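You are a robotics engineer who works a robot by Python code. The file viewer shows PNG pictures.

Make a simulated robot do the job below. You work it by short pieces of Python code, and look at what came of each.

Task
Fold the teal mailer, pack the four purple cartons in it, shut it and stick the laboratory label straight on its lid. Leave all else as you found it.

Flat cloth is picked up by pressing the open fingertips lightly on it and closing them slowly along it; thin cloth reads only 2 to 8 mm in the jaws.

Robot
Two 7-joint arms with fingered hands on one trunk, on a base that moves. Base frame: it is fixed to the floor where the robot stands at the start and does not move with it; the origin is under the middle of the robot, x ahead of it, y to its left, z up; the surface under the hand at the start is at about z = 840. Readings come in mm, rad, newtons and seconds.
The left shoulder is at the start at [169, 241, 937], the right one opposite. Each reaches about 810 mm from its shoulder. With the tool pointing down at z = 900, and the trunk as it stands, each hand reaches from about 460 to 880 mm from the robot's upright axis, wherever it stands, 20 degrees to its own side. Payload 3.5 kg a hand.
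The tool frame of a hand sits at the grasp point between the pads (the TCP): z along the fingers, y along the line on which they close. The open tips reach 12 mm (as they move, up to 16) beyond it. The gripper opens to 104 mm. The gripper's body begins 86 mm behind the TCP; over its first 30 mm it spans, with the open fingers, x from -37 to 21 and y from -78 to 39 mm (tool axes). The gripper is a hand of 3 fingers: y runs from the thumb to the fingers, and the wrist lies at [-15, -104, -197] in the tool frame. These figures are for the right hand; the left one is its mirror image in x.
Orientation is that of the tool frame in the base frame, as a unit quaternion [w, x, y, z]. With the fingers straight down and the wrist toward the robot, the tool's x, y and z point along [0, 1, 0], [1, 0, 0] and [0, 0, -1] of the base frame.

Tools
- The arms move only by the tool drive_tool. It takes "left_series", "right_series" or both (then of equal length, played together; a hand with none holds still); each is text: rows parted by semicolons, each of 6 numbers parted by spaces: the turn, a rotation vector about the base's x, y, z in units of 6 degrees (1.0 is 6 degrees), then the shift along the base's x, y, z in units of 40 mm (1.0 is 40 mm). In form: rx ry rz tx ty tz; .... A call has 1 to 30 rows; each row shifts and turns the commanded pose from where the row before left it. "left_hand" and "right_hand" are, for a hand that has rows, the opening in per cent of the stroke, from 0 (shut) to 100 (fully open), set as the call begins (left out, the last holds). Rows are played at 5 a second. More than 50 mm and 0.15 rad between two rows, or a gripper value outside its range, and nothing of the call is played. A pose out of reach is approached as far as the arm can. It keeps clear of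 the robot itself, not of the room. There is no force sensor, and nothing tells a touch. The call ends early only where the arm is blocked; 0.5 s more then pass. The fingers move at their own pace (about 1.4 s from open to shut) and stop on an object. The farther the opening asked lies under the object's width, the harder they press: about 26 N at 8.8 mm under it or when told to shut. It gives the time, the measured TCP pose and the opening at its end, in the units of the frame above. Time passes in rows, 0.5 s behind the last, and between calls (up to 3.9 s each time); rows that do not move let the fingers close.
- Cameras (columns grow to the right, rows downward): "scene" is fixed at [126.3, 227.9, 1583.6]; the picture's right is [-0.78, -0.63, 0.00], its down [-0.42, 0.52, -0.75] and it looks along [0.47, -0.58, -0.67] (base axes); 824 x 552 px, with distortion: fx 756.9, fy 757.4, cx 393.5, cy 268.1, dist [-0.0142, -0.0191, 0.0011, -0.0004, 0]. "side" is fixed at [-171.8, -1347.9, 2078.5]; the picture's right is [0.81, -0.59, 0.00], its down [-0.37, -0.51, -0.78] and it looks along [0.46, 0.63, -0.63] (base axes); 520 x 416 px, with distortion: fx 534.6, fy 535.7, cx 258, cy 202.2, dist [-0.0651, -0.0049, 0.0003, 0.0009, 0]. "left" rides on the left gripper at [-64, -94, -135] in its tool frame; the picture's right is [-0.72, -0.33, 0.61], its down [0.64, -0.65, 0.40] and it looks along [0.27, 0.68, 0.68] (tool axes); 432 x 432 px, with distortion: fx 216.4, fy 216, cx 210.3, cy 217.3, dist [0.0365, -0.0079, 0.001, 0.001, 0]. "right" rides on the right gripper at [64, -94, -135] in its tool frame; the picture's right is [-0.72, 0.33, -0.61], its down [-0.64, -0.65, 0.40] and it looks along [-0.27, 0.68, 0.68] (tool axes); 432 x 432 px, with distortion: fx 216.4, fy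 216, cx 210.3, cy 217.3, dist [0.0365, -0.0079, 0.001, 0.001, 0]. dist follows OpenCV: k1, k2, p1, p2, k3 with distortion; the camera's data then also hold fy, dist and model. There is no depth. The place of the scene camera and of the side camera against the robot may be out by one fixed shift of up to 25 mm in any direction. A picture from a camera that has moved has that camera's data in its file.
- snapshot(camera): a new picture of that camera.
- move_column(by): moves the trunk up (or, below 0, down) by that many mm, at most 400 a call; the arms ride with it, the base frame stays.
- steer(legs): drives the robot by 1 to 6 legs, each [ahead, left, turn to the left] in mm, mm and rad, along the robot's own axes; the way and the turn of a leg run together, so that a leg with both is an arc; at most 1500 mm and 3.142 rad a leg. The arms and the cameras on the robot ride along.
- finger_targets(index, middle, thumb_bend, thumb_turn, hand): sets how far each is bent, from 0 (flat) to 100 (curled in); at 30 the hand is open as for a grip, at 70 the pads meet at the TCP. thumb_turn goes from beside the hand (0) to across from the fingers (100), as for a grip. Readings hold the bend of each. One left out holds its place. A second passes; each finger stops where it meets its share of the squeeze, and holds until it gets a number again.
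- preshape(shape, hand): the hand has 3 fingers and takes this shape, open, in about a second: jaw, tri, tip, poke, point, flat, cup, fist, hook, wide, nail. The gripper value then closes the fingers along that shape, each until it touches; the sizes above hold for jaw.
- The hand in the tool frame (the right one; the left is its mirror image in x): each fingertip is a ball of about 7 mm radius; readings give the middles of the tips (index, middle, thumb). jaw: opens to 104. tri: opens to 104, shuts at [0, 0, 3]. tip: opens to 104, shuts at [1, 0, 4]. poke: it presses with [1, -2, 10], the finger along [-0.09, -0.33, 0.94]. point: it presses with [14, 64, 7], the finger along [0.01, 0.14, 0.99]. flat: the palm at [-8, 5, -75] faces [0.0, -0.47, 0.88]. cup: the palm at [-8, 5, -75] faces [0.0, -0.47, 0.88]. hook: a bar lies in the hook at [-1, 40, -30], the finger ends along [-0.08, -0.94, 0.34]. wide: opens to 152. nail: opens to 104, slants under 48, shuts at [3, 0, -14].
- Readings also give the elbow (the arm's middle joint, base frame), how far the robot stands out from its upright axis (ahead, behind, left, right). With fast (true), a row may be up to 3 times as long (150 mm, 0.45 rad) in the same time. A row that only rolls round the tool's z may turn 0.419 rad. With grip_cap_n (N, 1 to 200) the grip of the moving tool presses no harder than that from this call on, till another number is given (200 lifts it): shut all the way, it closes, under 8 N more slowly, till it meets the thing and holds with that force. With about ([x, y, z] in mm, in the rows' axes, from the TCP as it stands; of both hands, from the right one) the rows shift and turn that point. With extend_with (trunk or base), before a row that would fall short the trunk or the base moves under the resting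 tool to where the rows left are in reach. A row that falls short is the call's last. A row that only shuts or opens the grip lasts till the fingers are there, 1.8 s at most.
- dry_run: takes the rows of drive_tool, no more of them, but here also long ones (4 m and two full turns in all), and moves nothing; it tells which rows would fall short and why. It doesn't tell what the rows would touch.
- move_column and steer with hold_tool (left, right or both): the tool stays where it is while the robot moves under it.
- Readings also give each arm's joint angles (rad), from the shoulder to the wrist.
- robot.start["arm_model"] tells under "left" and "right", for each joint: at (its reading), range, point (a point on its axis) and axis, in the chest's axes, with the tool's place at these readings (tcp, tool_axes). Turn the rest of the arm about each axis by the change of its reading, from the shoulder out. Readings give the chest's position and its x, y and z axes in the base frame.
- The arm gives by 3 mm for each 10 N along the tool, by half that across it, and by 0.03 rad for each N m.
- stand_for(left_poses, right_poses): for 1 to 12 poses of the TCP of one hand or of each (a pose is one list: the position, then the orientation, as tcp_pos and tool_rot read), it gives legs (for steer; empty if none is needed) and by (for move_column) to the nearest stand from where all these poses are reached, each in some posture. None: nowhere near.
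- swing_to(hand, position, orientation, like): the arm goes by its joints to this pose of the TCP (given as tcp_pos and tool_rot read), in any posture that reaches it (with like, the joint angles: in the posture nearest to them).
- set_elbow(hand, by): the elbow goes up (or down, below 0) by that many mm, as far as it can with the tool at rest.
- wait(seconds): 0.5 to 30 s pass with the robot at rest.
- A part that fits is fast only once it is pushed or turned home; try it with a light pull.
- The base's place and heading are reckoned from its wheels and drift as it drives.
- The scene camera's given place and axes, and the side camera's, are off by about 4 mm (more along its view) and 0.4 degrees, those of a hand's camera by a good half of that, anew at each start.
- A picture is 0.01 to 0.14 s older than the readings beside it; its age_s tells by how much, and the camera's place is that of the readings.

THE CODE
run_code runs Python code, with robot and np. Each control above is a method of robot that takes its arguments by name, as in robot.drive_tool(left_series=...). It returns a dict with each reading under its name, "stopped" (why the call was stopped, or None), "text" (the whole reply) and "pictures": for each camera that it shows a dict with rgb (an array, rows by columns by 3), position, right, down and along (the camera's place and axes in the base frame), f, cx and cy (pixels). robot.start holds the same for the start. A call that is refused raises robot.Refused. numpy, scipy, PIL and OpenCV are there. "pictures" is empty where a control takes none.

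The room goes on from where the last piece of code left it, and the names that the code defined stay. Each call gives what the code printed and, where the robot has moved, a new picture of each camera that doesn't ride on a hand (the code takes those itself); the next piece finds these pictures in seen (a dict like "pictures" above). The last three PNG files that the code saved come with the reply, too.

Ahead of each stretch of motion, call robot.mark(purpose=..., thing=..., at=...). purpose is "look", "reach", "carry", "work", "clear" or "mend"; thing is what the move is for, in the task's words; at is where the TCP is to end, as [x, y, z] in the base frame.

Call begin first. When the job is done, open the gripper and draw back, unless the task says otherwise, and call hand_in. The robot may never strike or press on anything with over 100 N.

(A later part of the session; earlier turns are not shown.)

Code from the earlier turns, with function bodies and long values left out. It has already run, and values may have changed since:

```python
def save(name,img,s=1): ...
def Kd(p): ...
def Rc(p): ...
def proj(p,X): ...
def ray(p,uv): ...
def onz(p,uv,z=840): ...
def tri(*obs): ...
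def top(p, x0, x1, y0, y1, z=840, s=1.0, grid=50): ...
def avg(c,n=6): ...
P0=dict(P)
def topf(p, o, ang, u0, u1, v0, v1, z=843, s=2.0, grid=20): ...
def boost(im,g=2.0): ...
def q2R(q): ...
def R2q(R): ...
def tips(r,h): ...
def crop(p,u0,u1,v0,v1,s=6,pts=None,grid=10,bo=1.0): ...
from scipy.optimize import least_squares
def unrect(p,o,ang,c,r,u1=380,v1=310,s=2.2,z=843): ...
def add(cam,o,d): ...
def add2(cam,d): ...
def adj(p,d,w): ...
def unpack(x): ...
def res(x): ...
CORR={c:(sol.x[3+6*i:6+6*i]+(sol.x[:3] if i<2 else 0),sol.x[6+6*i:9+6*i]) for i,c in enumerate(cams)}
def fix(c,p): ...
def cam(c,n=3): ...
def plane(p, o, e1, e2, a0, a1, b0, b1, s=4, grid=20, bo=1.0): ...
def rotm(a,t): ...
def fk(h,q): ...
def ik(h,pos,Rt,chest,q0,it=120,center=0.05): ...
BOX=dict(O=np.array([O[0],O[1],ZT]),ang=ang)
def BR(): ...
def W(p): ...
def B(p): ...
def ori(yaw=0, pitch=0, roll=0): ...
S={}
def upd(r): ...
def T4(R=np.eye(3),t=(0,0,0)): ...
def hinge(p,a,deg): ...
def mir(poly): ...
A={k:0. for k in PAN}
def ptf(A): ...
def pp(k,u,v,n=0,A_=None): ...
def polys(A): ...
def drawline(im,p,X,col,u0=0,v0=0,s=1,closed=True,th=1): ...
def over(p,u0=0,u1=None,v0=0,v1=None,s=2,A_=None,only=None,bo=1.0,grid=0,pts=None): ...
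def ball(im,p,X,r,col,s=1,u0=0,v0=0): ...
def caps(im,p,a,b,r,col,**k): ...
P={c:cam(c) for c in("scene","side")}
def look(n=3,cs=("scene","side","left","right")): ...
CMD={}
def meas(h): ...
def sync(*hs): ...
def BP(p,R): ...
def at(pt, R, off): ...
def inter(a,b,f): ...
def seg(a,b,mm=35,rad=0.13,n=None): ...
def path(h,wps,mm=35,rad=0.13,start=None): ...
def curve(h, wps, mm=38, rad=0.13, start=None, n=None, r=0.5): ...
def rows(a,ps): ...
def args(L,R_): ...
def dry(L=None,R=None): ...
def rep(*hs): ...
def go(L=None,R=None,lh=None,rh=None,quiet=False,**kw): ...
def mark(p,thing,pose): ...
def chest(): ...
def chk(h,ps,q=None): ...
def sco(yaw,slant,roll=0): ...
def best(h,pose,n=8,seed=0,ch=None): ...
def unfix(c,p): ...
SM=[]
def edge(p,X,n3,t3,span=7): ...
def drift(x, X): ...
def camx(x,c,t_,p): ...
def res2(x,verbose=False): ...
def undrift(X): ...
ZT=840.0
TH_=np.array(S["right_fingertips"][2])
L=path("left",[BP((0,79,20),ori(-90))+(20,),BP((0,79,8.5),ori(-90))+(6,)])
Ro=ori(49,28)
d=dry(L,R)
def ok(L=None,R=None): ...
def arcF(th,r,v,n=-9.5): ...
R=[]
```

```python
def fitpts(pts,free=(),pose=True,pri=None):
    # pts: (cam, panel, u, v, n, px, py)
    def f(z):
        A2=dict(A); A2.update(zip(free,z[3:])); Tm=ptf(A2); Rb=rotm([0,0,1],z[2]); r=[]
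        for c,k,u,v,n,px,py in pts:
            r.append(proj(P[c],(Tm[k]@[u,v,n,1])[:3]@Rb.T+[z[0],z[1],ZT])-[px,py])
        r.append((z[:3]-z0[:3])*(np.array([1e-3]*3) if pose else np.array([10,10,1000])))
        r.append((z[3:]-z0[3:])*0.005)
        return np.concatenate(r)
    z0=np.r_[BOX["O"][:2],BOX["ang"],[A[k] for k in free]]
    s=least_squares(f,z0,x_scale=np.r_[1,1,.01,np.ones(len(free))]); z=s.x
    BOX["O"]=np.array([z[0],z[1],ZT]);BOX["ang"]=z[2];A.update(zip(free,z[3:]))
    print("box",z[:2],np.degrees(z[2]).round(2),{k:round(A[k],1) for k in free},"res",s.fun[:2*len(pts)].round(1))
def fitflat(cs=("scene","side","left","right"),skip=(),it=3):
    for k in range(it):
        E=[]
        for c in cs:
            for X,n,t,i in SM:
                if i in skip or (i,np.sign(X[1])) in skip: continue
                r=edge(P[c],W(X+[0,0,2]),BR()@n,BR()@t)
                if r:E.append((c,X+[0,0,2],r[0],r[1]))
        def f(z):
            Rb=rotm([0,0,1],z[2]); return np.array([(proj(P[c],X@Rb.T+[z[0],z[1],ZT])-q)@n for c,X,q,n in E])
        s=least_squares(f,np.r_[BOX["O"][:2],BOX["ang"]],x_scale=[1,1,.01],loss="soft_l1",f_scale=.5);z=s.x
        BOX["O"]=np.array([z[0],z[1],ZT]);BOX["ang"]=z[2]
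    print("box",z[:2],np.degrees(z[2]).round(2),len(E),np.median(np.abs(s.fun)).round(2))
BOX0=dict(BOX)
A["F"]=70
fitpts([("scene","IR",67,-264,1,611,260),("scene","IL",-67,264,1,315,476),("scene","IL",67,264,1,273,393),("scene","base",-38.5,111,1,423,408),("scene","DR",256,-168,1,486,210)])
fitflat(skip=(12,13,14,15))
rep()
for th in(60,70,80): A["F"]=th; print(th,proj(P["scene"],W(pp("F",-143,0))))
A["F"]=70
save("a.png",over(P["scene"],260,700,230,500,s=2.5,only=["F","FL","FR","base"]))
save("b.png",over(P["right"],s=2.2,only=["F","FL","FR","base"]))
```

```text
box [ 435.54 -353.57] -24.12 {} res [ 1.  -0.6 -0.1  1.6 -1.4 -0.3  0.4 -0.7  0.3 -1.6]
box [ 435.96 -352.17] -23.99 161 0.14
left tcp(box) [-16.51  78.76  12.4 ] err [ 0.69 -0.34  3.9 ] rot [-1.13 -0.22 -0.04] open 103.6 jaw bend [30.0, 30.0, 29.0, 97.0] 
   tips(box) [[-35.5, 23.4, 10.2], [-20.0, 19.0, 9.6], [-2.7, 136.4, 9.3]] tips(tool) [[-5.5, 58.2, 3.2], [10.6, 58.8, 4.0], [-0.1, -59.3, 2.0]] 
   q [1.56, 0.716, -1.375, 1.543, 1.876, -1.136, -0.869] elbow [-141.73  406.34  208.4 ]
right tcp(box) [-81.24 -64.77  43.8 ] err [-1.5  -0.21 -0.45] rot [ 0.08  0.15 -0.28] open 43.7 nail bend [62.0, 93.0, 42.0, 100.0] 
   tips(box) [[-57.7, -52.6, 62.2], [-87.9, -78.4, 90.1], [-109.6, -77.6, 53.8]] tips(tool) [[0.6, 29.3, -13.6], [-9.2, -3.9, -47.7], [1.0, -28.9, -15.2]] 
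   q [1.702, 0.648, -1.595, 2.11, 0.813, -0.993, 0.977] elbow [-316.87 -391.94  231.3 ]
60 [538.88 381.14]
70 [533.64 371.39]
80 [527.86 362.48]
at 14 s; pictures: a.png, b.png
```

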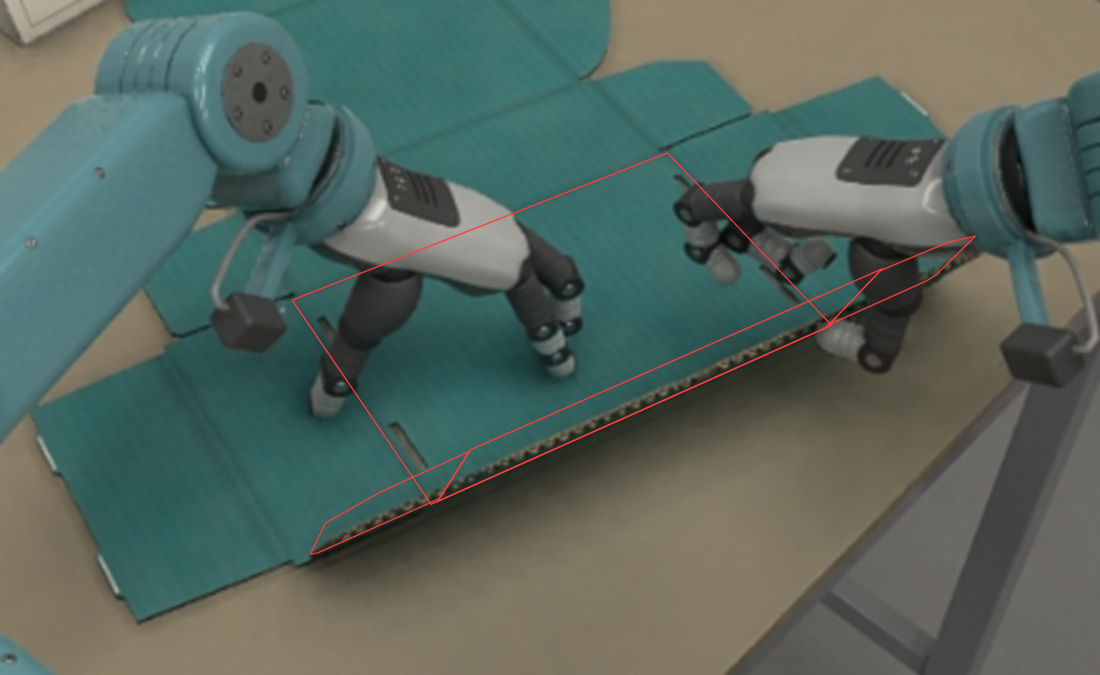

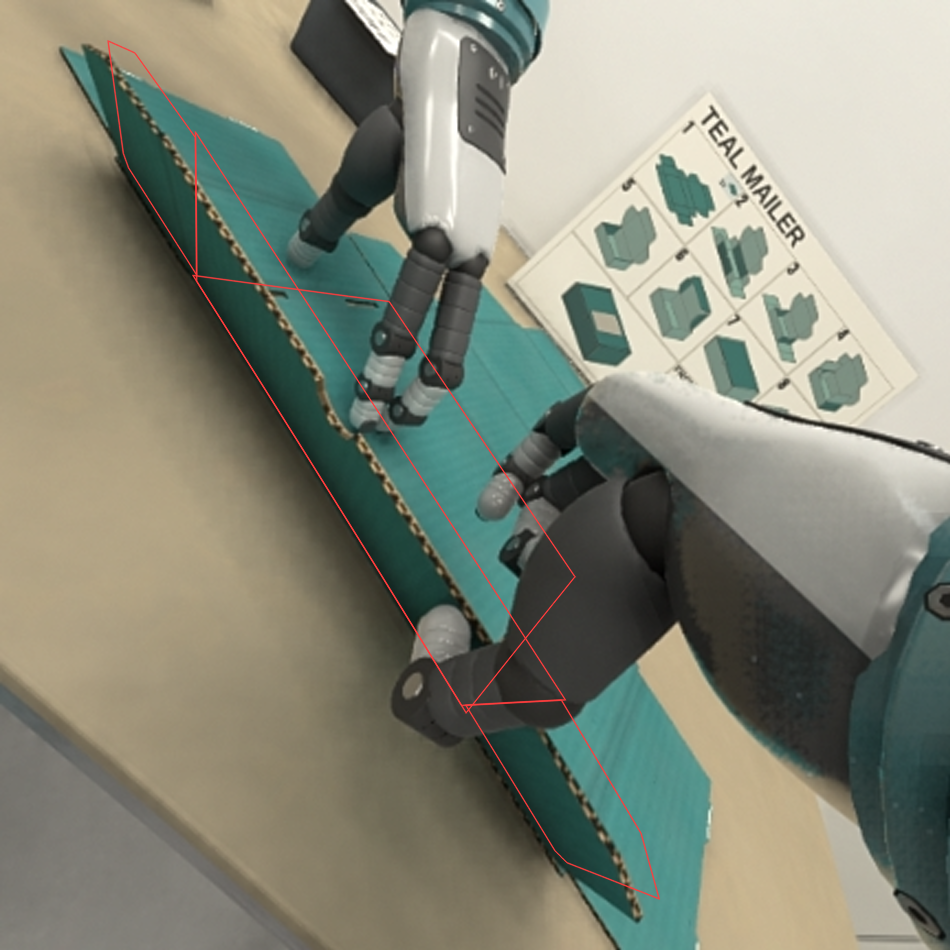

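```python
A["F"]=58
Rr=BR().T@CMD["right"][1]
R=path("right",[at(arcF(40,60,-80),Rr,TH_)+(9,),at(arcF(22,62,-80),Rr,TH_)+(10,)])
L=[CMD["left"]]*3+path("left",[(CMD["left"][0]+[0,0,12],CMD["left"][1]),BP((6,54,21),ori(-90,-3)),BP((6,54,12),ori(-90,-3)),BP((6,54,3.5),ori(-90,-3.5))+(5,)])
mark("mend","teal mailer: hold the base anew",L[-1]); go(L,R); look(2)
fitflat(skip=(12,13,14,15))
A["F"]=35
save("b.png",over(P["right"],s=2.2,only=["F","FL","FR","base"]))
```

```text
t 17.5 ["left joints allow a turn about the tool's z of: [1.222, -3.665]", "right joints allow a turn about the tool's z of: [2.094, -0.524]"]
left tcp(box) [ 5.92 52.95 16.4 ] err [-0.08 -1.05 12.9 ] rot [-2.39 -0.82 -0.05] open 103.6 jaw bend [30.0, 31.0, 30.0, 97.0] 
   tips(box) [[0.5, -5.2, 12.0], [16.7, -4.1, 10.9], [5.9, 112.3, 15.5]] tips(tool) [[-5.5, 58.2, 3.2], [10.7, 57.1, 4.5], [-0.1, -59.3, 2.0]] 
   q [1.595, 0.648, -1.415, 1.515, 1.717, -1.042, -0.564] elbow [-135.46  387.57  210.2 ]
right tcp(box) [-104.54  -65.06    6.  ] err [-0.75  1.71  0.36] rot [-0.03  0.19 -0.28] open 43.9 nail bend [62.0, 93.0, 41.0, 100.0] 
   tips(box) [[-81.0, -52.8, 24.4], [-111.2, -78.6, 52.3], [-133.7, -78.5, 14.8]] tips(tool) [[0.6, 29.3, -13.6], [-9.2, -3.9, -47.7], [0.8, -30.1, -14.1]] 
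   q [1.6, 0.679, -1.641, 2.166, 0.654, -0.984, 1.042] elbow [-327.73 -398.53  205.7 ]
box [ 437.08 -352.67] -23.65 174 0.18
at 18 s; pictures: scene, side, b.png
```

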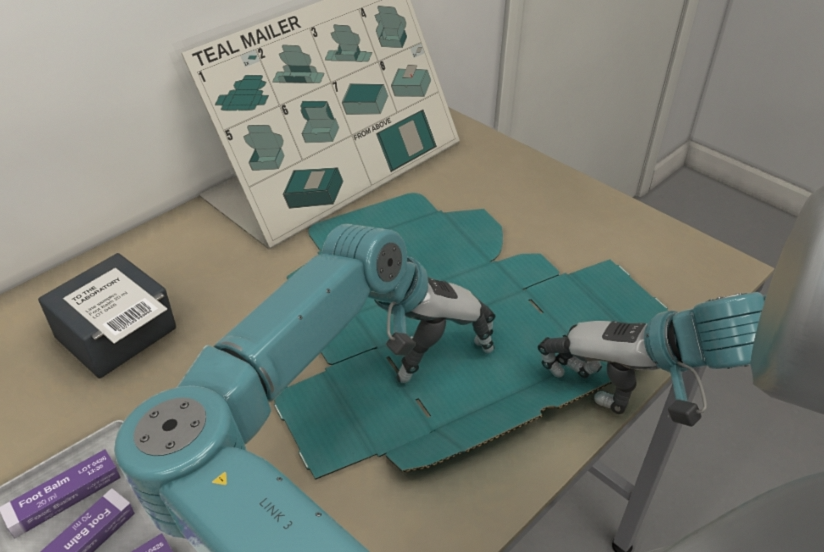

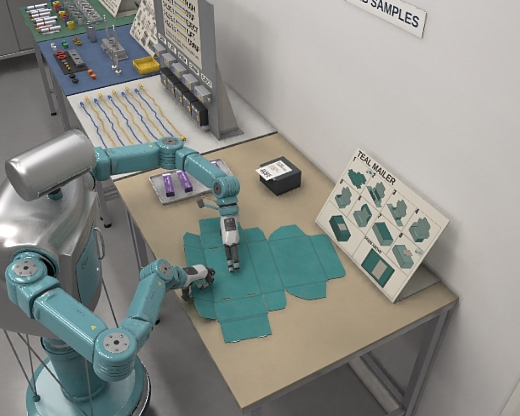

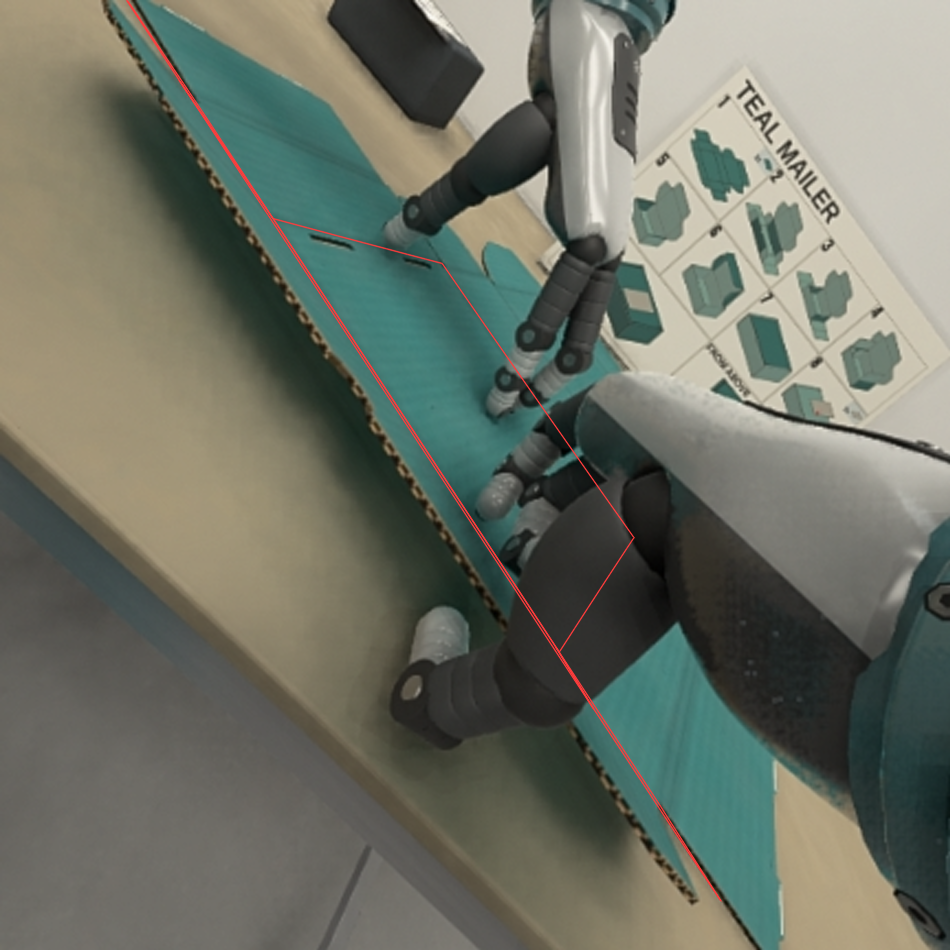

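```python
def ang_edge(c,px,py,k,u,v0=-100,n=0):
    # hinge angle of panel k so that its line at blank coordinate u (along v) passes through the pixel
    def f(z):
        A2=dict(A);A2[k]=z[0]; return proj(P[c],W(pp(k,u,z[1],n,A2)))-[px,py]
    s=least_squares(f,[A[k],v0]); return s.x.round(1)
print(ang_edge("right",440/2.2,530/2.2,"F",-143),ang_edge("right",280/2.2,285/2.2,"F",-143),ang_edge("scene",500,430,"F",-143))
L1=BP((6,54,4.5),ori(-90,-1.5))
Bn=dict(O=np.array([408,-334.,ZT]),ang=np.radians(-37.0))
def ride(p,f=1.0):
    a=BOX["ang"]+(Bn["ang"]-BOX["ang"])*f; Rz=rotm([0,0,1],a-BOX["ang"])
    return (Rz@(p[0]-BOX["O"])+BOX["O"]+(Bn["O"]-BOX["O"])*f,Rz@p[1])
fs=[.1,.28,.5,.72,.9,1]
L=[L1,L1]+[ride(L1,f) for f in fs]; Rp=(CMD["right"][0]+[0,0,2],CMD["right"][1]); R=[Rp,Rp]+[ride(Rp,f) for f in fs]
if ok(L,R):
    mark("mend","teal mailer: turn it back square",L[-1]); BOX.update(Bn); go(L,R); look(2)
    A["F"]=25
    save("a.png",over(P["scene"],260,760,180,520,s=2,only=["F","FL","FR","base","IR","IL","KR"]))
```

```text
[ 28.1 -51.3] [28.  38.3] [33.6 66.3]
t 19.6 ["left joints allow a turn about the tool's z of: [2.094, -3.665]", "right joints allow a turn about the tool's z of: [1.571, -1.047]"]
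left tcp(box) [ 8.64 51.34 13.8 ] err [ 2.64 -2.66  9.3 ] rot [-1.68 -0.55  0.63] open 103.5 jaw bend [30.0, 30.0, 30.0, 97.0] 
   tips(box) [[3.8, -6.9, 10.7], [19.6, -8.3, 11.0], [7.8, 110.3, 11.3]] tips(tool) [[-5.5, 58.2, 3.2], [10.3, 59.7, 3.1], [-0.2, -59.0, 2.3]] 
   q [1.578, 0.644, -1.396, 1.499, 1.843, -1.115, -0.817] elbow [-184.21  347.64  206.4 ]
right tcp(box) [-104.31  -65.96   10.4 ] err [1.1  0.18 2.76] rot [-0.12 -0.19  0.18] open 44.2 nail bend [62.0, 93.0, 41.0, 100.0] 
   tips(box) [[-80.9, -53.6, 28.9], [-111.3, -79.5, 56.7], [-133.5, -79.4, 19.0]] tips(tool) [[0.6, 29.3, -13.6], [-9.2, -3.9, -47.7], [0.8, -30.1, -14.1]] 
   q [1.541, 0.518, -1.628, 2.351, 0.475, -1.443, 1.41] elbow [-177.23 -419.66  186.9 ]
at 20 s; pictures: scene, side, a.png
```

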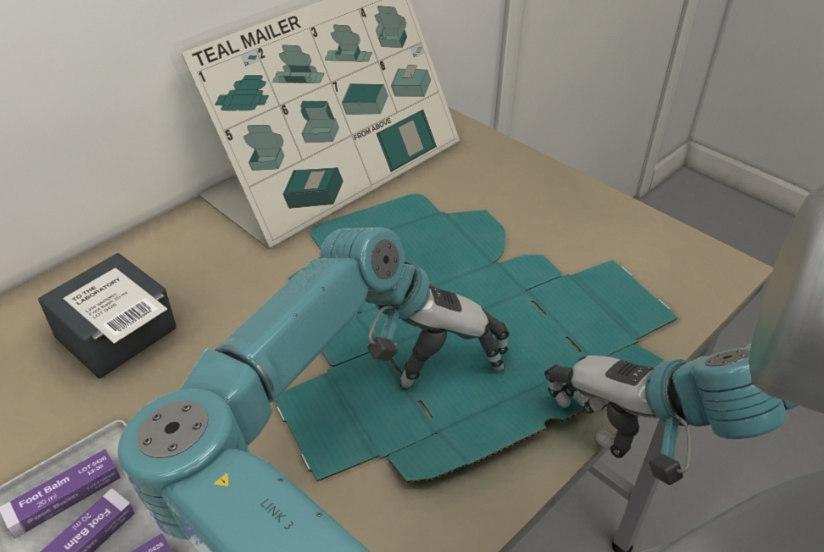

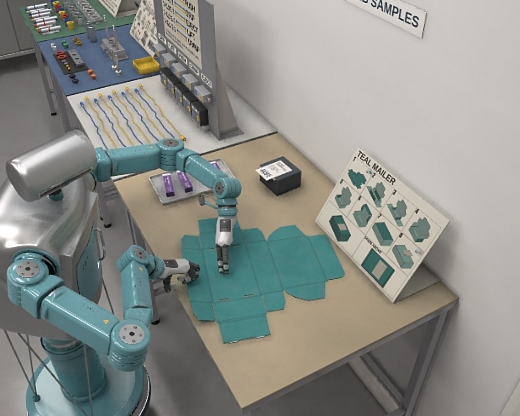

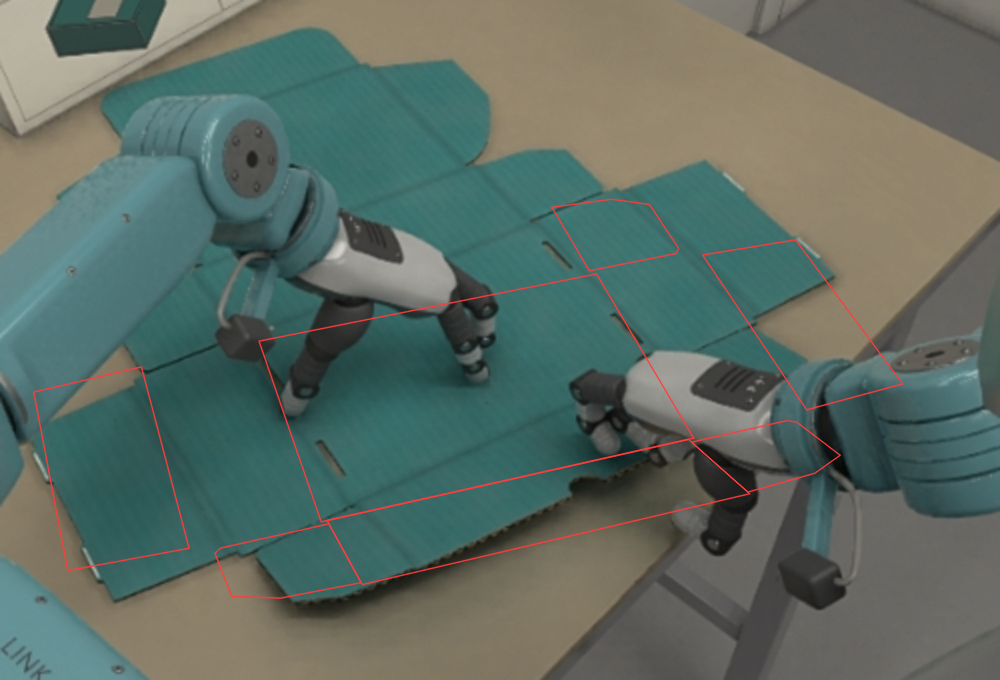

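```python
BOX.update(O=np.array([437.08,-352.67,ZT]),ang=np.radians(-23.65)); fitflat(skip=(12,13,14,15))
L=path("left",[(CMD["left"][0]+[0,0,24],CMD["left"][1])],12); R=path("right",[(CMD["right"][0]+[-12,8,42],CMD["right"][1])],22)
mark("mend","teal mailer: stand square to it again",L[-1]); go(L,R,quiet=True)
def leg(xy,hd):
    x0,y0,h0=S["robot x, y, heading"]; th=hd-h0; d=rotm([0,0,1],-(h0+th/2))[:2,:2]@(np.array(xy)-[x0,y0])
    return [*(d/np.sinc(th/2/np.pi)).round(1).tolist(),round(float(th),4)]
lg=leg(W([-525,-35,0])[:2],BOX["ang"]); print(lg)
r=upd(robot.steer(legs=[lg])); sync(); print(S["robot x, y, heading"],S["chest position"]); rep()
look(3); P3=dict(P)
```

```text
box [ 433.57 -352.78] -23.68 178 0.2
[60.9, -113.5, 0.2427]
[-54.5, -177.7, -0.418] [16.3, -206.7, 1102.5]
left tcp(box) [22.75 70.45 29.7 ] err [0. 0. 0.] rot [0. 0. 0.] open 103.5 jaw bend [30.0, 30.0, 30.0, 97.0] 
   tips(box) [[17.4, 12.3, 24.9], [34.1, 11.5, 23.2], [22.8, 130.4, 28.9]] tips(tool) [[-5.5, 58.2, 3.2], [11.2, 59.1, 4.8], [0.2, -59.9, 2.5]] 
   q [1.616, 0.637, -1.389, 1.51, 1.845, -1.175, -0.782] elbow [-161.29  361.87  216.4 ]
right tcp(box) [-102.88  -50.17   51.5 ] err [0. 0. 0.] rot [0. 0. 0.] open 43.4 nail bend [63.0, 93.0, 41.0, 100.0] 
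   tips(box) [[-79.4, -37.7, 69.9], [-109.6, -63.7, 97.8], [-131.9, -63.8, 60.2]] tips(tool) [[0.6, 29.3, -13.6], [-9.2, -3.9, -47.7], [0.8, -30.1, -14.1]] 
   q [1.606, 0.497, -1.534, 2.436, 0.606, -1.557, 1.426] elbow [-149.9  -394.11  205.8 ]
at 23 s; pictures: scene, side
```

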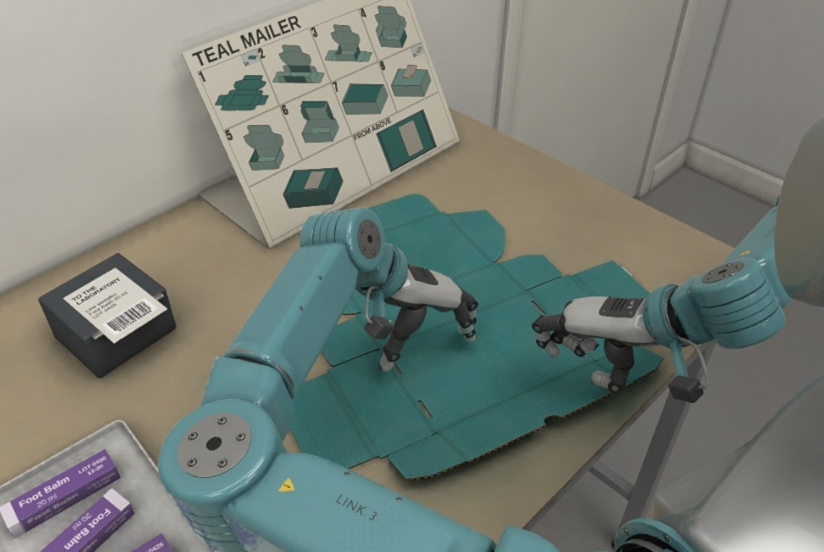

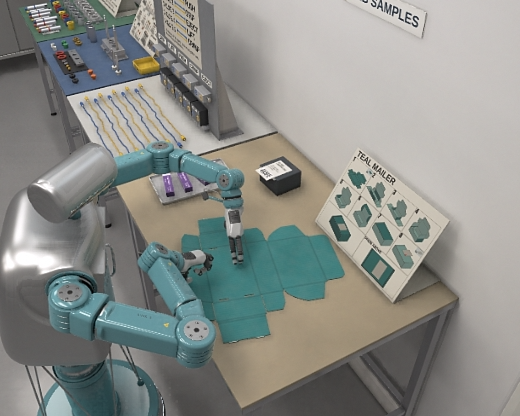

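```python
def rereg(bf,bh):
    da=bh["ang"]-bf["ang"];Rz=rotm([0,0,1],da)
    for c in("scene","side"):
        d,w=CORR[c];p0=P0[c]["position"]; CORR[c]=(Rz@(p0+d-bf["O"])+bh["O"]-p0,w+[0,0,da])
sk=(12,13,14,15)
fitflat(("scene","side"),sk); bf=dict(BOX)
fitflat(("left",),sk); fitflat(("right",),sk); fitflat(("left","right"),sk); bh=dict(BOX)
rereg(bf,bh); look(2,("scene","side"))
A["F"]=28
save("a.png",over(P["scene"],260,760,230,520,s=2.2,only=["F","FL","FR","base","IR","KR"],pts=np.vstack([tips(S,"right"),tips(S,"left")])))
save("b.png",over(P["right"],0,330,0,432,s=2,only=["F","FL","FR","base","IR"]))
```

```text
box [ 433.19 -351.95] -23.79 110 0.11
box [ 432.81 -356.25] -23.93 13 0.11
box [ 431.55 -352.98] -23.66 38 0.29
box [ 431.74 -353.46] -23.61 50 0.32
at 23 s; pictures: a.png, b.png
```

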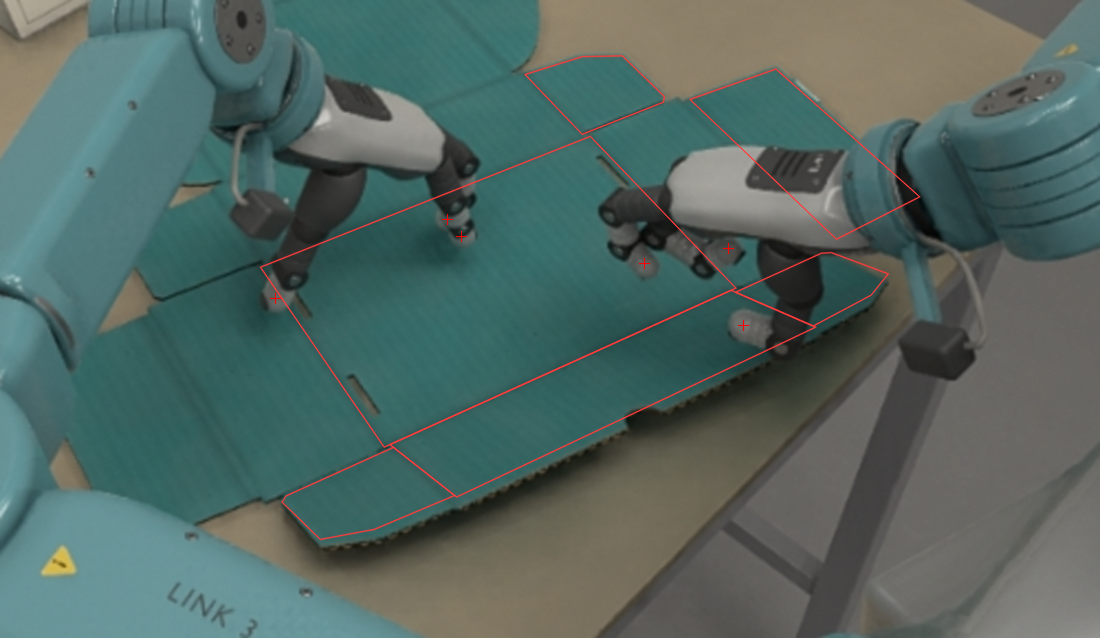

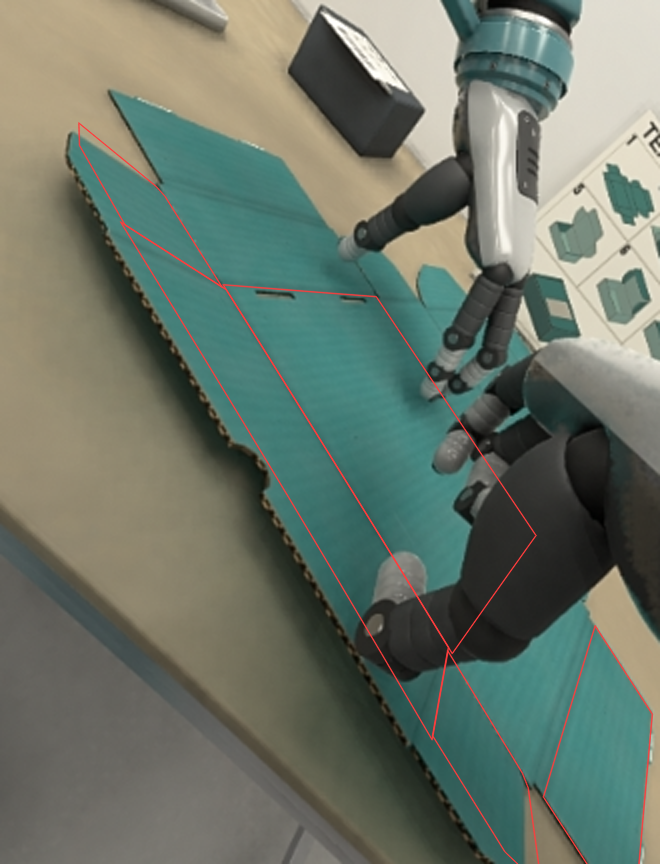

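```python
A["F"]=20
mark("reach","teal mailer: base and front wall",BP((20,70,-3),ori(-90)))
upd(robot.preshape(shape="wide",hand="left")); tp=np.array(S["left_fingertips"]); print(tp,S["left_opening"],S["left_bend"])
pit=np.degrees(np.arctan2(max(tp[0,2],tp[1,2])-tp[2,2]-0.5,tp[0,1]-tp[2,1])); zc=(tp[0,2]+tp[2,2])/2+10.5; print(pit,zc)
L=path("left",[BP((18,72,zc+4),ori(-90,pit))+(15,),BP((18,72,zc-7),ori(-90,pit-.7))+(4,)])
Ro=ori(52,24)
R=path("right",[at((-157,-98,46),ori(56,20),TH_)+(22,),at((-155,-98,14),ori(54,24),TH_)+(16,),at(arcF(21,62,-88),Ro,TH_)+(12,)])
if ok(L,R): go(L,R)
```

```text
[[ -6.4  82.  -14.6]
 [ 11.4  82.2 -11.4]
 [  0.6 -83.7 -13.8]] 149.9 [14.0, 17.0, 0.0, 100.0]
0.6569535930361889 -3.6999999999999993
right hand would fall short: row 2, 3, 4, 5 (row 2: joint 4 at its end (1 is at the shoulder); short by 3.0 mm and 0.035 rad; another posture of the arm reaches the last pose; with extend_with the robot looks for a place from which the rows are in reach)
at 24 s; pictures: scene, side
```

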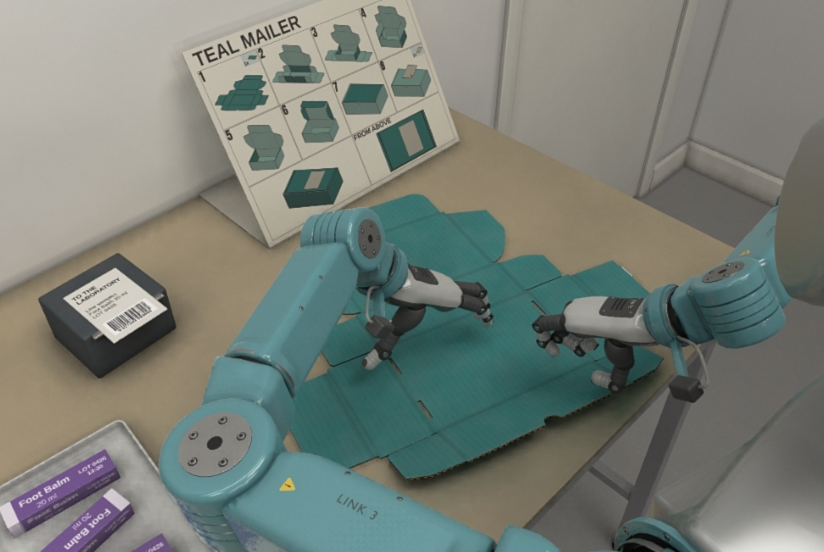

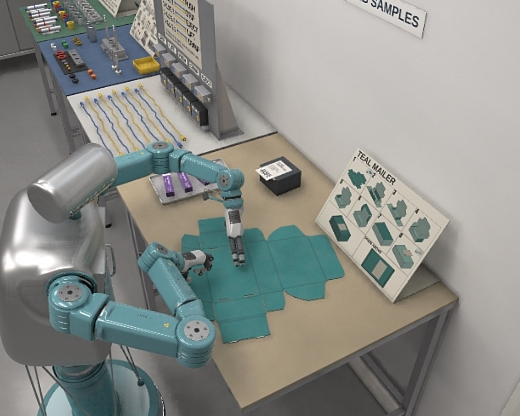

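```python
for v,yw in((-75,54),(-70,58),(-65,62),(-60,66)):
    Ro=ori(yw-3,26)
    R=path("right",[at((-155,v-8,46),ori(yw+3,22),TH_)+(22,),at((-154,v-8,14),ori(yw,25),TH_)+(16,),at(arcF(21,63,v),Ro,TH_)+(12,)])
    if ok(L,R): print(v,yw); go(L,R); break
look(2,("right",)); save("b.png",over(P["right"],60,330,100,400,s=2.4,only=["F"]))
```

```text
right hand would fall short: row 3, 4, 5 (row 3: joint 4 at its end (1 is at the shoulder); short by 9.0 mm and 0.122 rad; another posture of the arm reaches the last pose; with extend_with the robot looks for a place from which the rows are in reach)
right hand would fall short: row 3 (row 3: joint 4 at its end (1 is at the shoulder); short by 6.0 mm and 0.07 rad; another posture of the arm reaches the last pose; with extend_with the robot looks for a place from which the rows are in reach)
-65 62
t 26.2 ["left joints allow a turn about the tool's z of: [2.269, -3.491]", "right joints allow a turn about the tool's z of: [1.222, -5.236]"]
left tcp(box) [19.92 70.66 -5.  ] err [ 1.92 -1.34  5.7 ] rot [-0.69 -0.25  0.18] open 151.5 wide bend [14.0, 15.0, 0.0, 100.0] 
   tips(box) [[13.9, -12.6, 9.5], [31.9, -13.0, 10.1], [20.0, 154.9, 9.1]] tips(tool) [[-6.2, 83.4, -13.6], [11.8, 83.9, -14.1], [0.4, -84.1, -15.1]] 
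   q [1.525, 0.661, -1.382, 1.525, 1.822, -1.096, -0.831] elbow [-169.58  369.36  192.8 ]
right tcp(box) [-118.43  -35.77   13.6 ] err [-2.51  1.11 -0.55] rot [ 0.16  0.15 -0.1 ] open 43.2 nail bend [63.0, 93.0, 41.0, 100.0] 
   tips(box) [[-108.4, -18.1, 38.7], [-123.1, -61.5, 54.7], [-136.3, -63.8, 13.0]] tips(tool) [[0.6, 29.3, -13.6], [-9.2, -3.9, -47.7], [0.8, -30.1, -14.1]] 
   q [1.36, 0.829, -1.6, 2.409, 0.3, -0.698, 0.955] elbow [-220.63 -478.57  165.3 ]
at 26 s; pictures: scene, side, b.png
```

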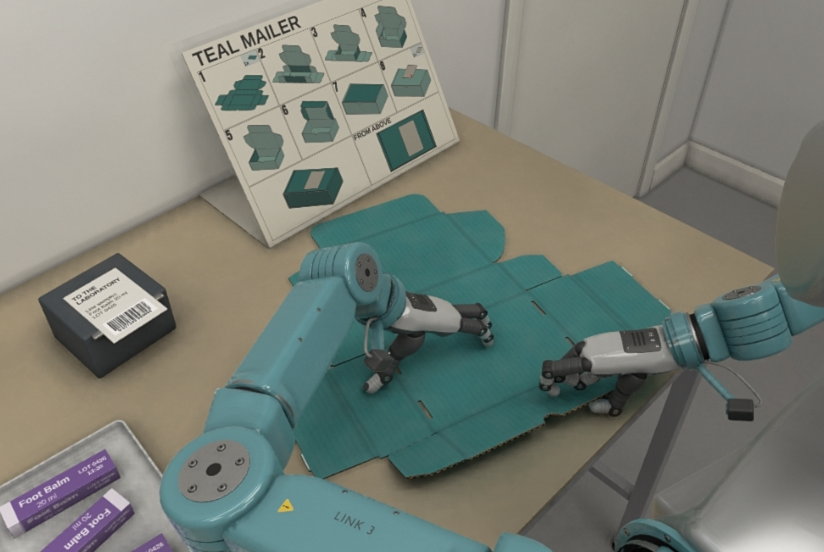

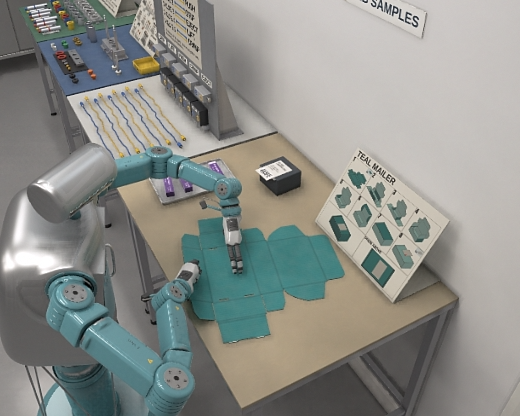

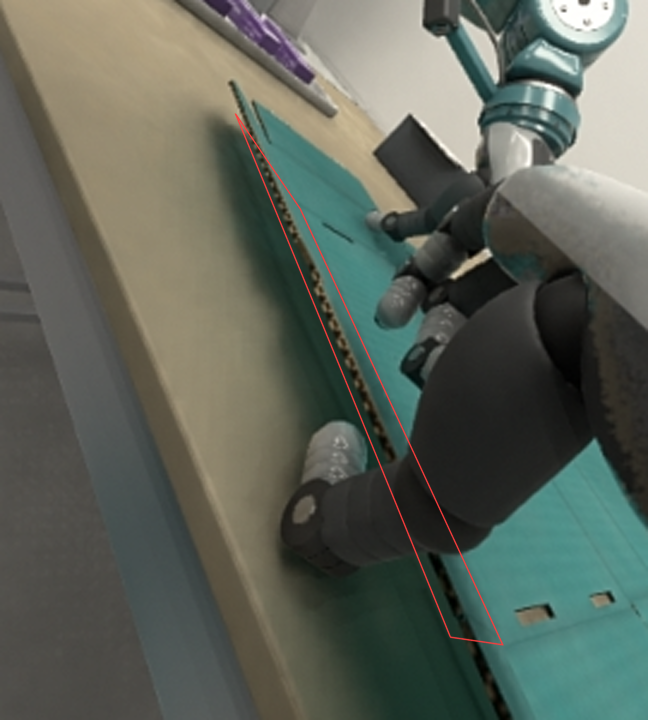

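```python
R=[]
for th,r_,v,yw,pt in[(25,61,-66,55,27),(34,59,-68,51,26),(46,57,-70,47,24),(59,56,-72,43,21),(72,55,-74,39,18),(85,55,-76,35,15),(98,55,-78,32,12),(110,55,-80,29,9),(121,55,-81,27,6),(129,55,-82,26,4),(132,55,-82,25,3),(132,55,-82,25,3)]:
    R.append(at(arcF(th,r_,v)+[2,0,0],ori(yw,pt),TH_))
if ok(None,R):
    mark("work","teal mailer: front wall",R[-1]); go(None,R); look(2); rep("left")
    fitflat(skip=sk); A["F"]=132
    save("a.png",over(P["scene"],300,740,230,500,s=2.2,only=["F","FL","FR","base"]))
```

```text
t 29.0 ["right joints allow a turn about the tool's z of: [2.094, -3.665]"]
right tcp(box) [-12.9  -69.96  35.1 ] err [-0.93  0.17  0.48] rot [-0.11 -0.05  0.07] open 43.1 nail bend [63.0, 93.0, 41.0, 100.0] 
   tips(box) [[12.7, -57.3, 50.2], [-14.8, -80.9, 82.5], [-40.9, -81.6, 47.5]] tips(tool) [[0.6, 29.3, -13.6], [-9.2, -3.9, -47.7], [1.3, -29.6, -14.0]] 
   q [1.576, 0.545, -1.438, 2.082, 0.796, -1.346, 1.112] elbow [-149.39 -406.61  202.3 ]
left tcp(box) [21.1  69.97 -4.7 ] err [ 3.1  -2.03  6.  ] rot [-0.94 -0.19  0.43] open 151.5 wide bend [14.0, 16.0, 0.0, 100.0] 
   tips(box) [[15.5, -13.2, 10.2], [32.2, -13.5, 9.2], [20.8, 154.3, 9.1]] tips(tool) [[-6.2, 83.4, -13.6], [10.5, 83.8, -12.6], [0.4, -84.1, -15.1]] 
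   q [1.527, 0.658, -1.384, 1.525, 1.82, -1.094, -0.826] elbow [-170.53  369.28  193.7 ]
box [ 439.88 -361.06] -19.75 129 0.16
at 29 s; pictures: scene, side, a.png
```

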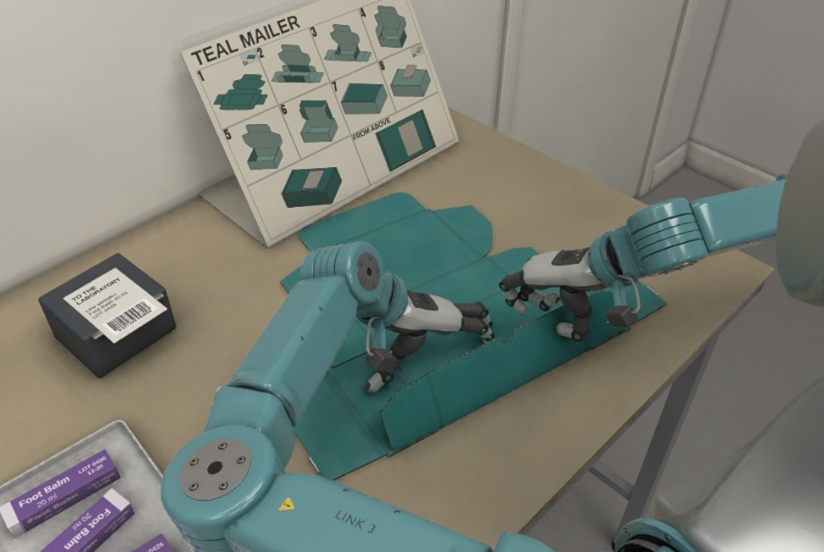

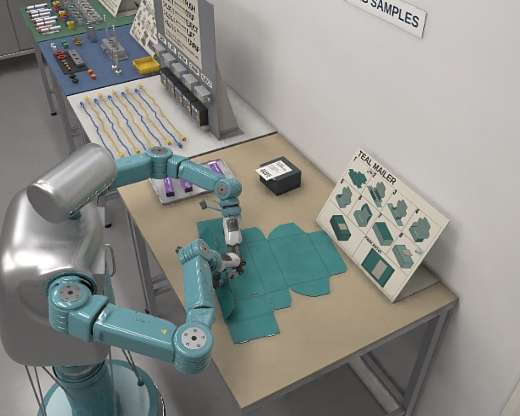

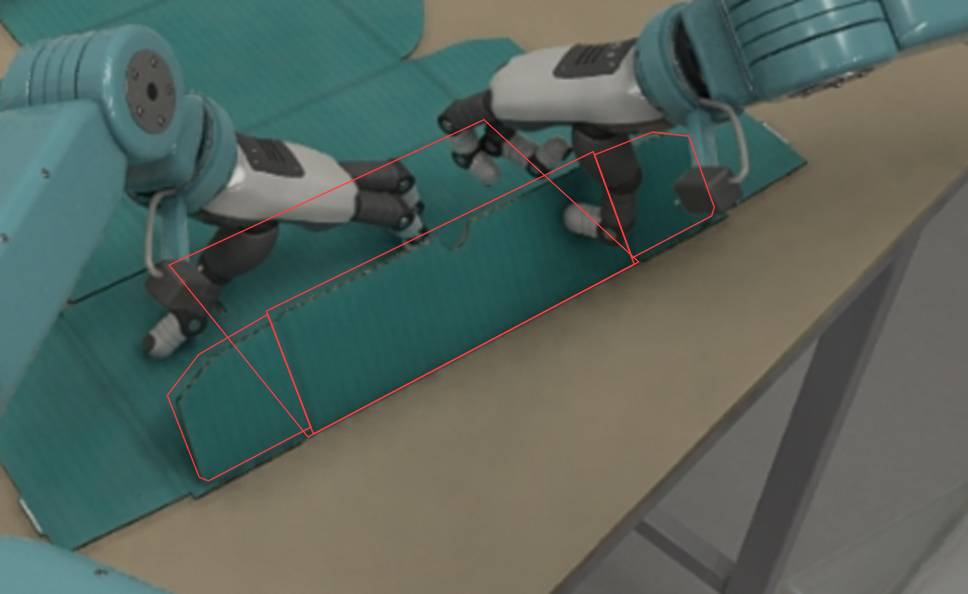

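```python
print(ang_edge("scene",300+350/2.2,230+277/2.2,"F",-143,50),B(tips(S,"right")[2]),B(tips(S,"left")))
R=[at(arcF(th,55,-78)+[1,0,0],ori(21,3),TH_) for th in(129,134,137,137)]
mark("work","teal mailer: front wall",R[-1]); go(None,R,quiet=True); look(2,("scene",)); fitflat(("scene",),skip=sk)
save("a.png",over(P["scene"],340,700,260,480,s=2.2,only=["F","FL","FR"],A_={"F":137}))
R=[at(arcF(th,56,-80),ori(yw,pt),TH_) for th,yw,pt in((122,23,4),(104,26,6),(86,30,8),(68,33,10))]
mark("clear","teal mailer: front wall",R[-1]); go(None,R); look(2); fitflat(skip=sk); A["F"]=95
save("b.png",over(P["scene"],340,700,260,480,s=2.2,only=["F","FL","FR"]))
```

```text
[121.   67.1] [-56.54 -74.25  47.53] [[  4.32  -9.86  10.18]
 [ 20.97 -11.28   9.24]
 [ 20.93 156.95   9.08]]
box [ 439.96 -361.18] -19.74 37 0.17
t 31.6 ["right joints allow a turn about the tool's z of: [1.92, -3.84]"]
right tcp(box) [-72.86 -65.69  38.4 ] err [ 1.37 -2.16 -1.19] rot [-0.03 -0.34  0.01] open 42.9 nail bend [63.0, 93.0, 41.0, 100.0] 
   tips(box) [[-51.1, -50.7, 57.0], [-78.3, -80.0, 84.7], [-100.0, -81.5, 48.9]] tips(tool) [[0.6, 29.3, -13.6], [-9.2, -3.9, -47.7], [1.5, -29.0, -15.9]] 
   q [1.522, 0.693, -1.454, 2.321, 0.675, -1.213, 1.052] elbow [-222.62 -429.67  189.6 ]
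box [ 440.04 -360.69] -19.81 148 0.16
at 32 s; pictures: scene, side, a.png, b.png
```

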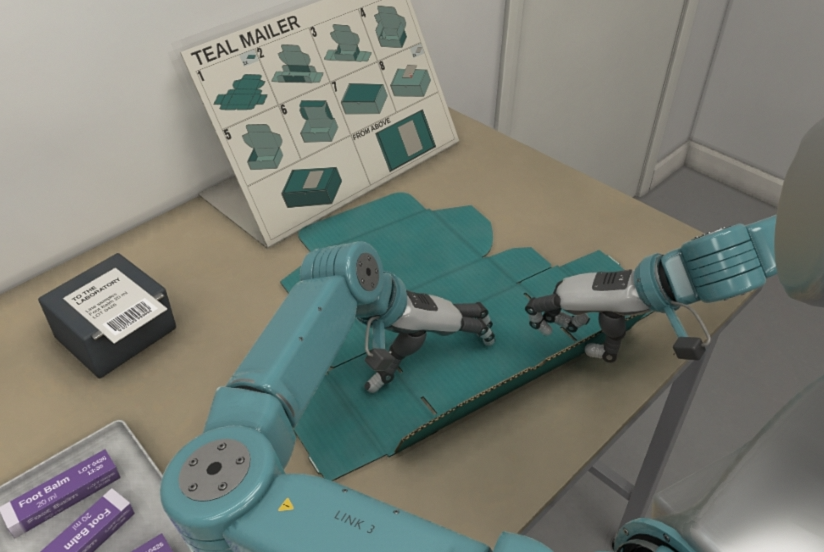

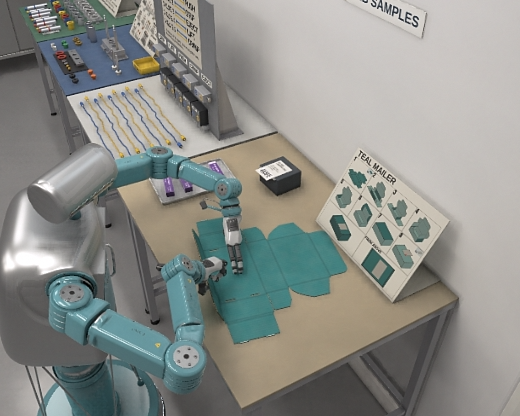

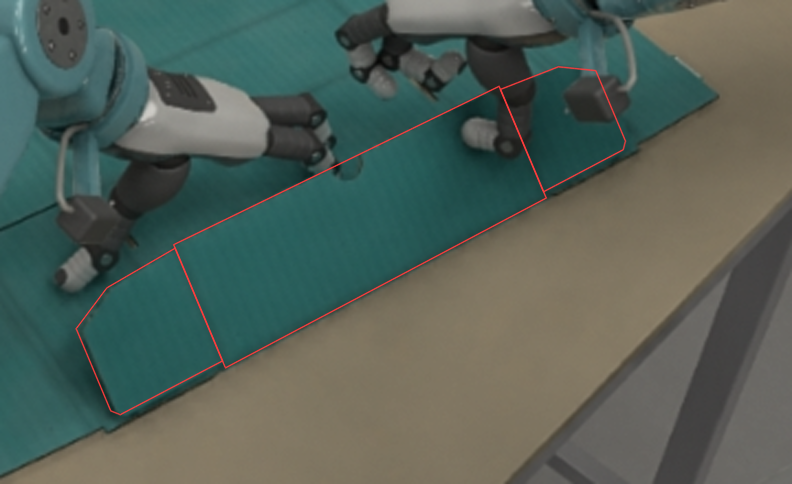

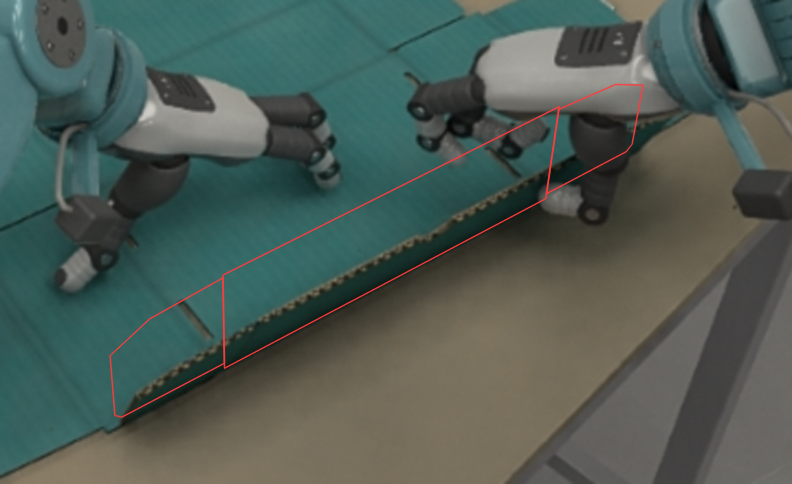

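```python
A["F"]=66
print(ang_edge("scene",340+300/2.2,260+302/2.2,"F",-143,50))
save("b.png",over(P["right"],40,330,100,400,s=3,only=["F"]))
```

```text
[68.1 88.4]
at 32 s; pictures: b.png
```

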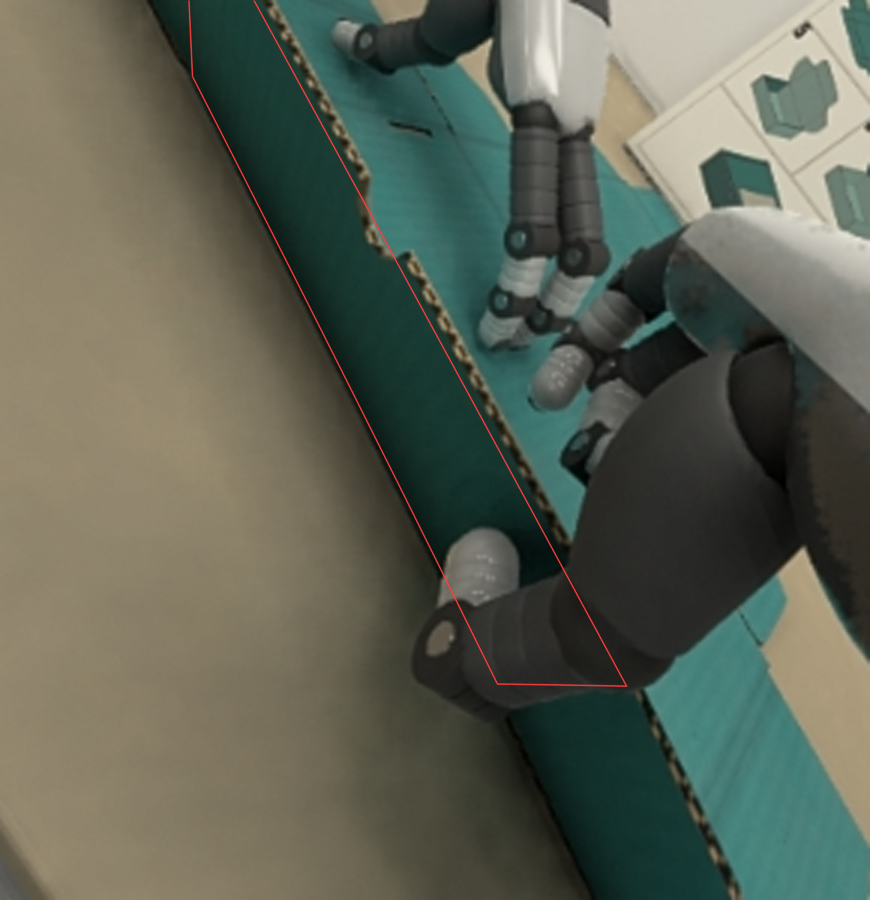

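```python
R=[at(p_,ori(yw,10),TH_) for p_,yw in(((-116,-80,47),42),((-128,-80,45),50),((-136,-80,44),57))]
if ok(None,R):
    go(None,R); look(2,("scene","right")); A["F"]=55
    save("b.png",over(P["right"],40,330,100,400,s=2.4,only=["F"]))
    save("a.png",over(P["scene"],340,700,260,480,s=2.2,only=["F","FL","FR"]))
```

```text
Traceback (most recent call last):
  File "code32", line 4, in <module>
    go(None,R); look(2,("scene","right")); A["F"]=55
    ~~^^^^^^^^
  File "code14", line 60, in go
    r=upd(robot.drive_tool(**k,**kw))
          ~~~~~~~~~~~~~~~~^^^^^^^^^^
Refused: row 1 steps farther than a row can; nothing moved
at 32 s; pictures: scene, side
```

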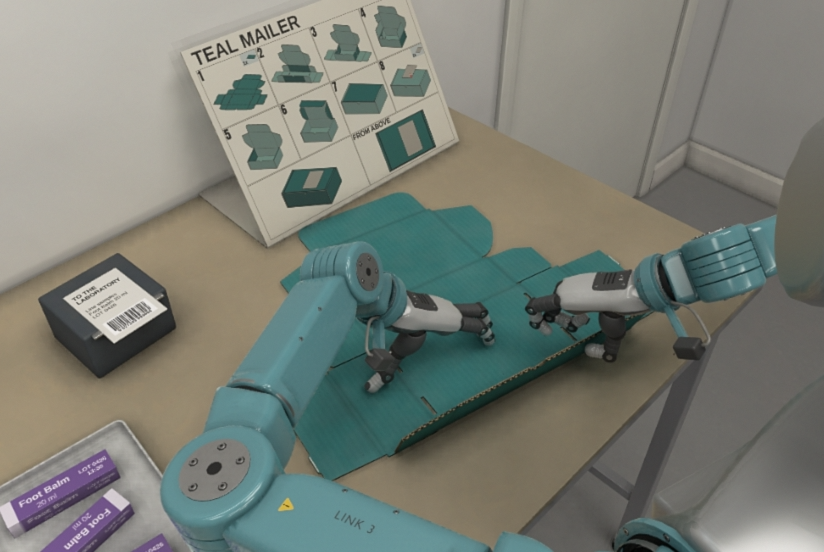

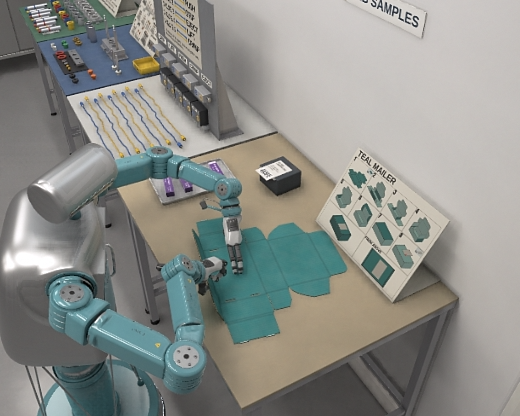

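```python
def safe(h,ps):
    out=[];a=CMD[h]
    for b in ps: out+=seg(a,b,48,0.145); a=b
    return out
R=safe("right",[at(p_,ori(yw,10),TH_) for p_,yw in(((-114,-80,47),40),((-126,-80,45),48),((-135,-80,44),56))])
go(None,R); look(2,("scene","right")); A["F"]=55
save("b.png",over(P["right"],40,330,100,400,s=2.4,only=["F"]))
```

```text
t 32.7 ["right joints allow a turn about the tool's z of: [2.094, -3.665]"]
right tcp(box) [-117.23  -54.46   34.6 ] err [-1.16 -0.39  0.38] rot [-0.02 -0.42  0.03] open 43.4 nail bend [62.0, 93.0, 40.0, 100.0] 
   tips(box) [[-103.1, -32.1, 53.2], [-116.7, -69.6, 80.9], [-136.3, -81.2, 44.3]] tips(tool) [[0.6, 29.3, -13.6], [-9.2, -3.9, -47.7], [0.8, -30.6, -15.4]] 
   q [1.567, 0.791, -1.518, 2.347, 0.908, -0.904, 0.654] elbow [-237.75 -449.58  207.6 ]
at 33 s; pictures: scene, side, b.png
```

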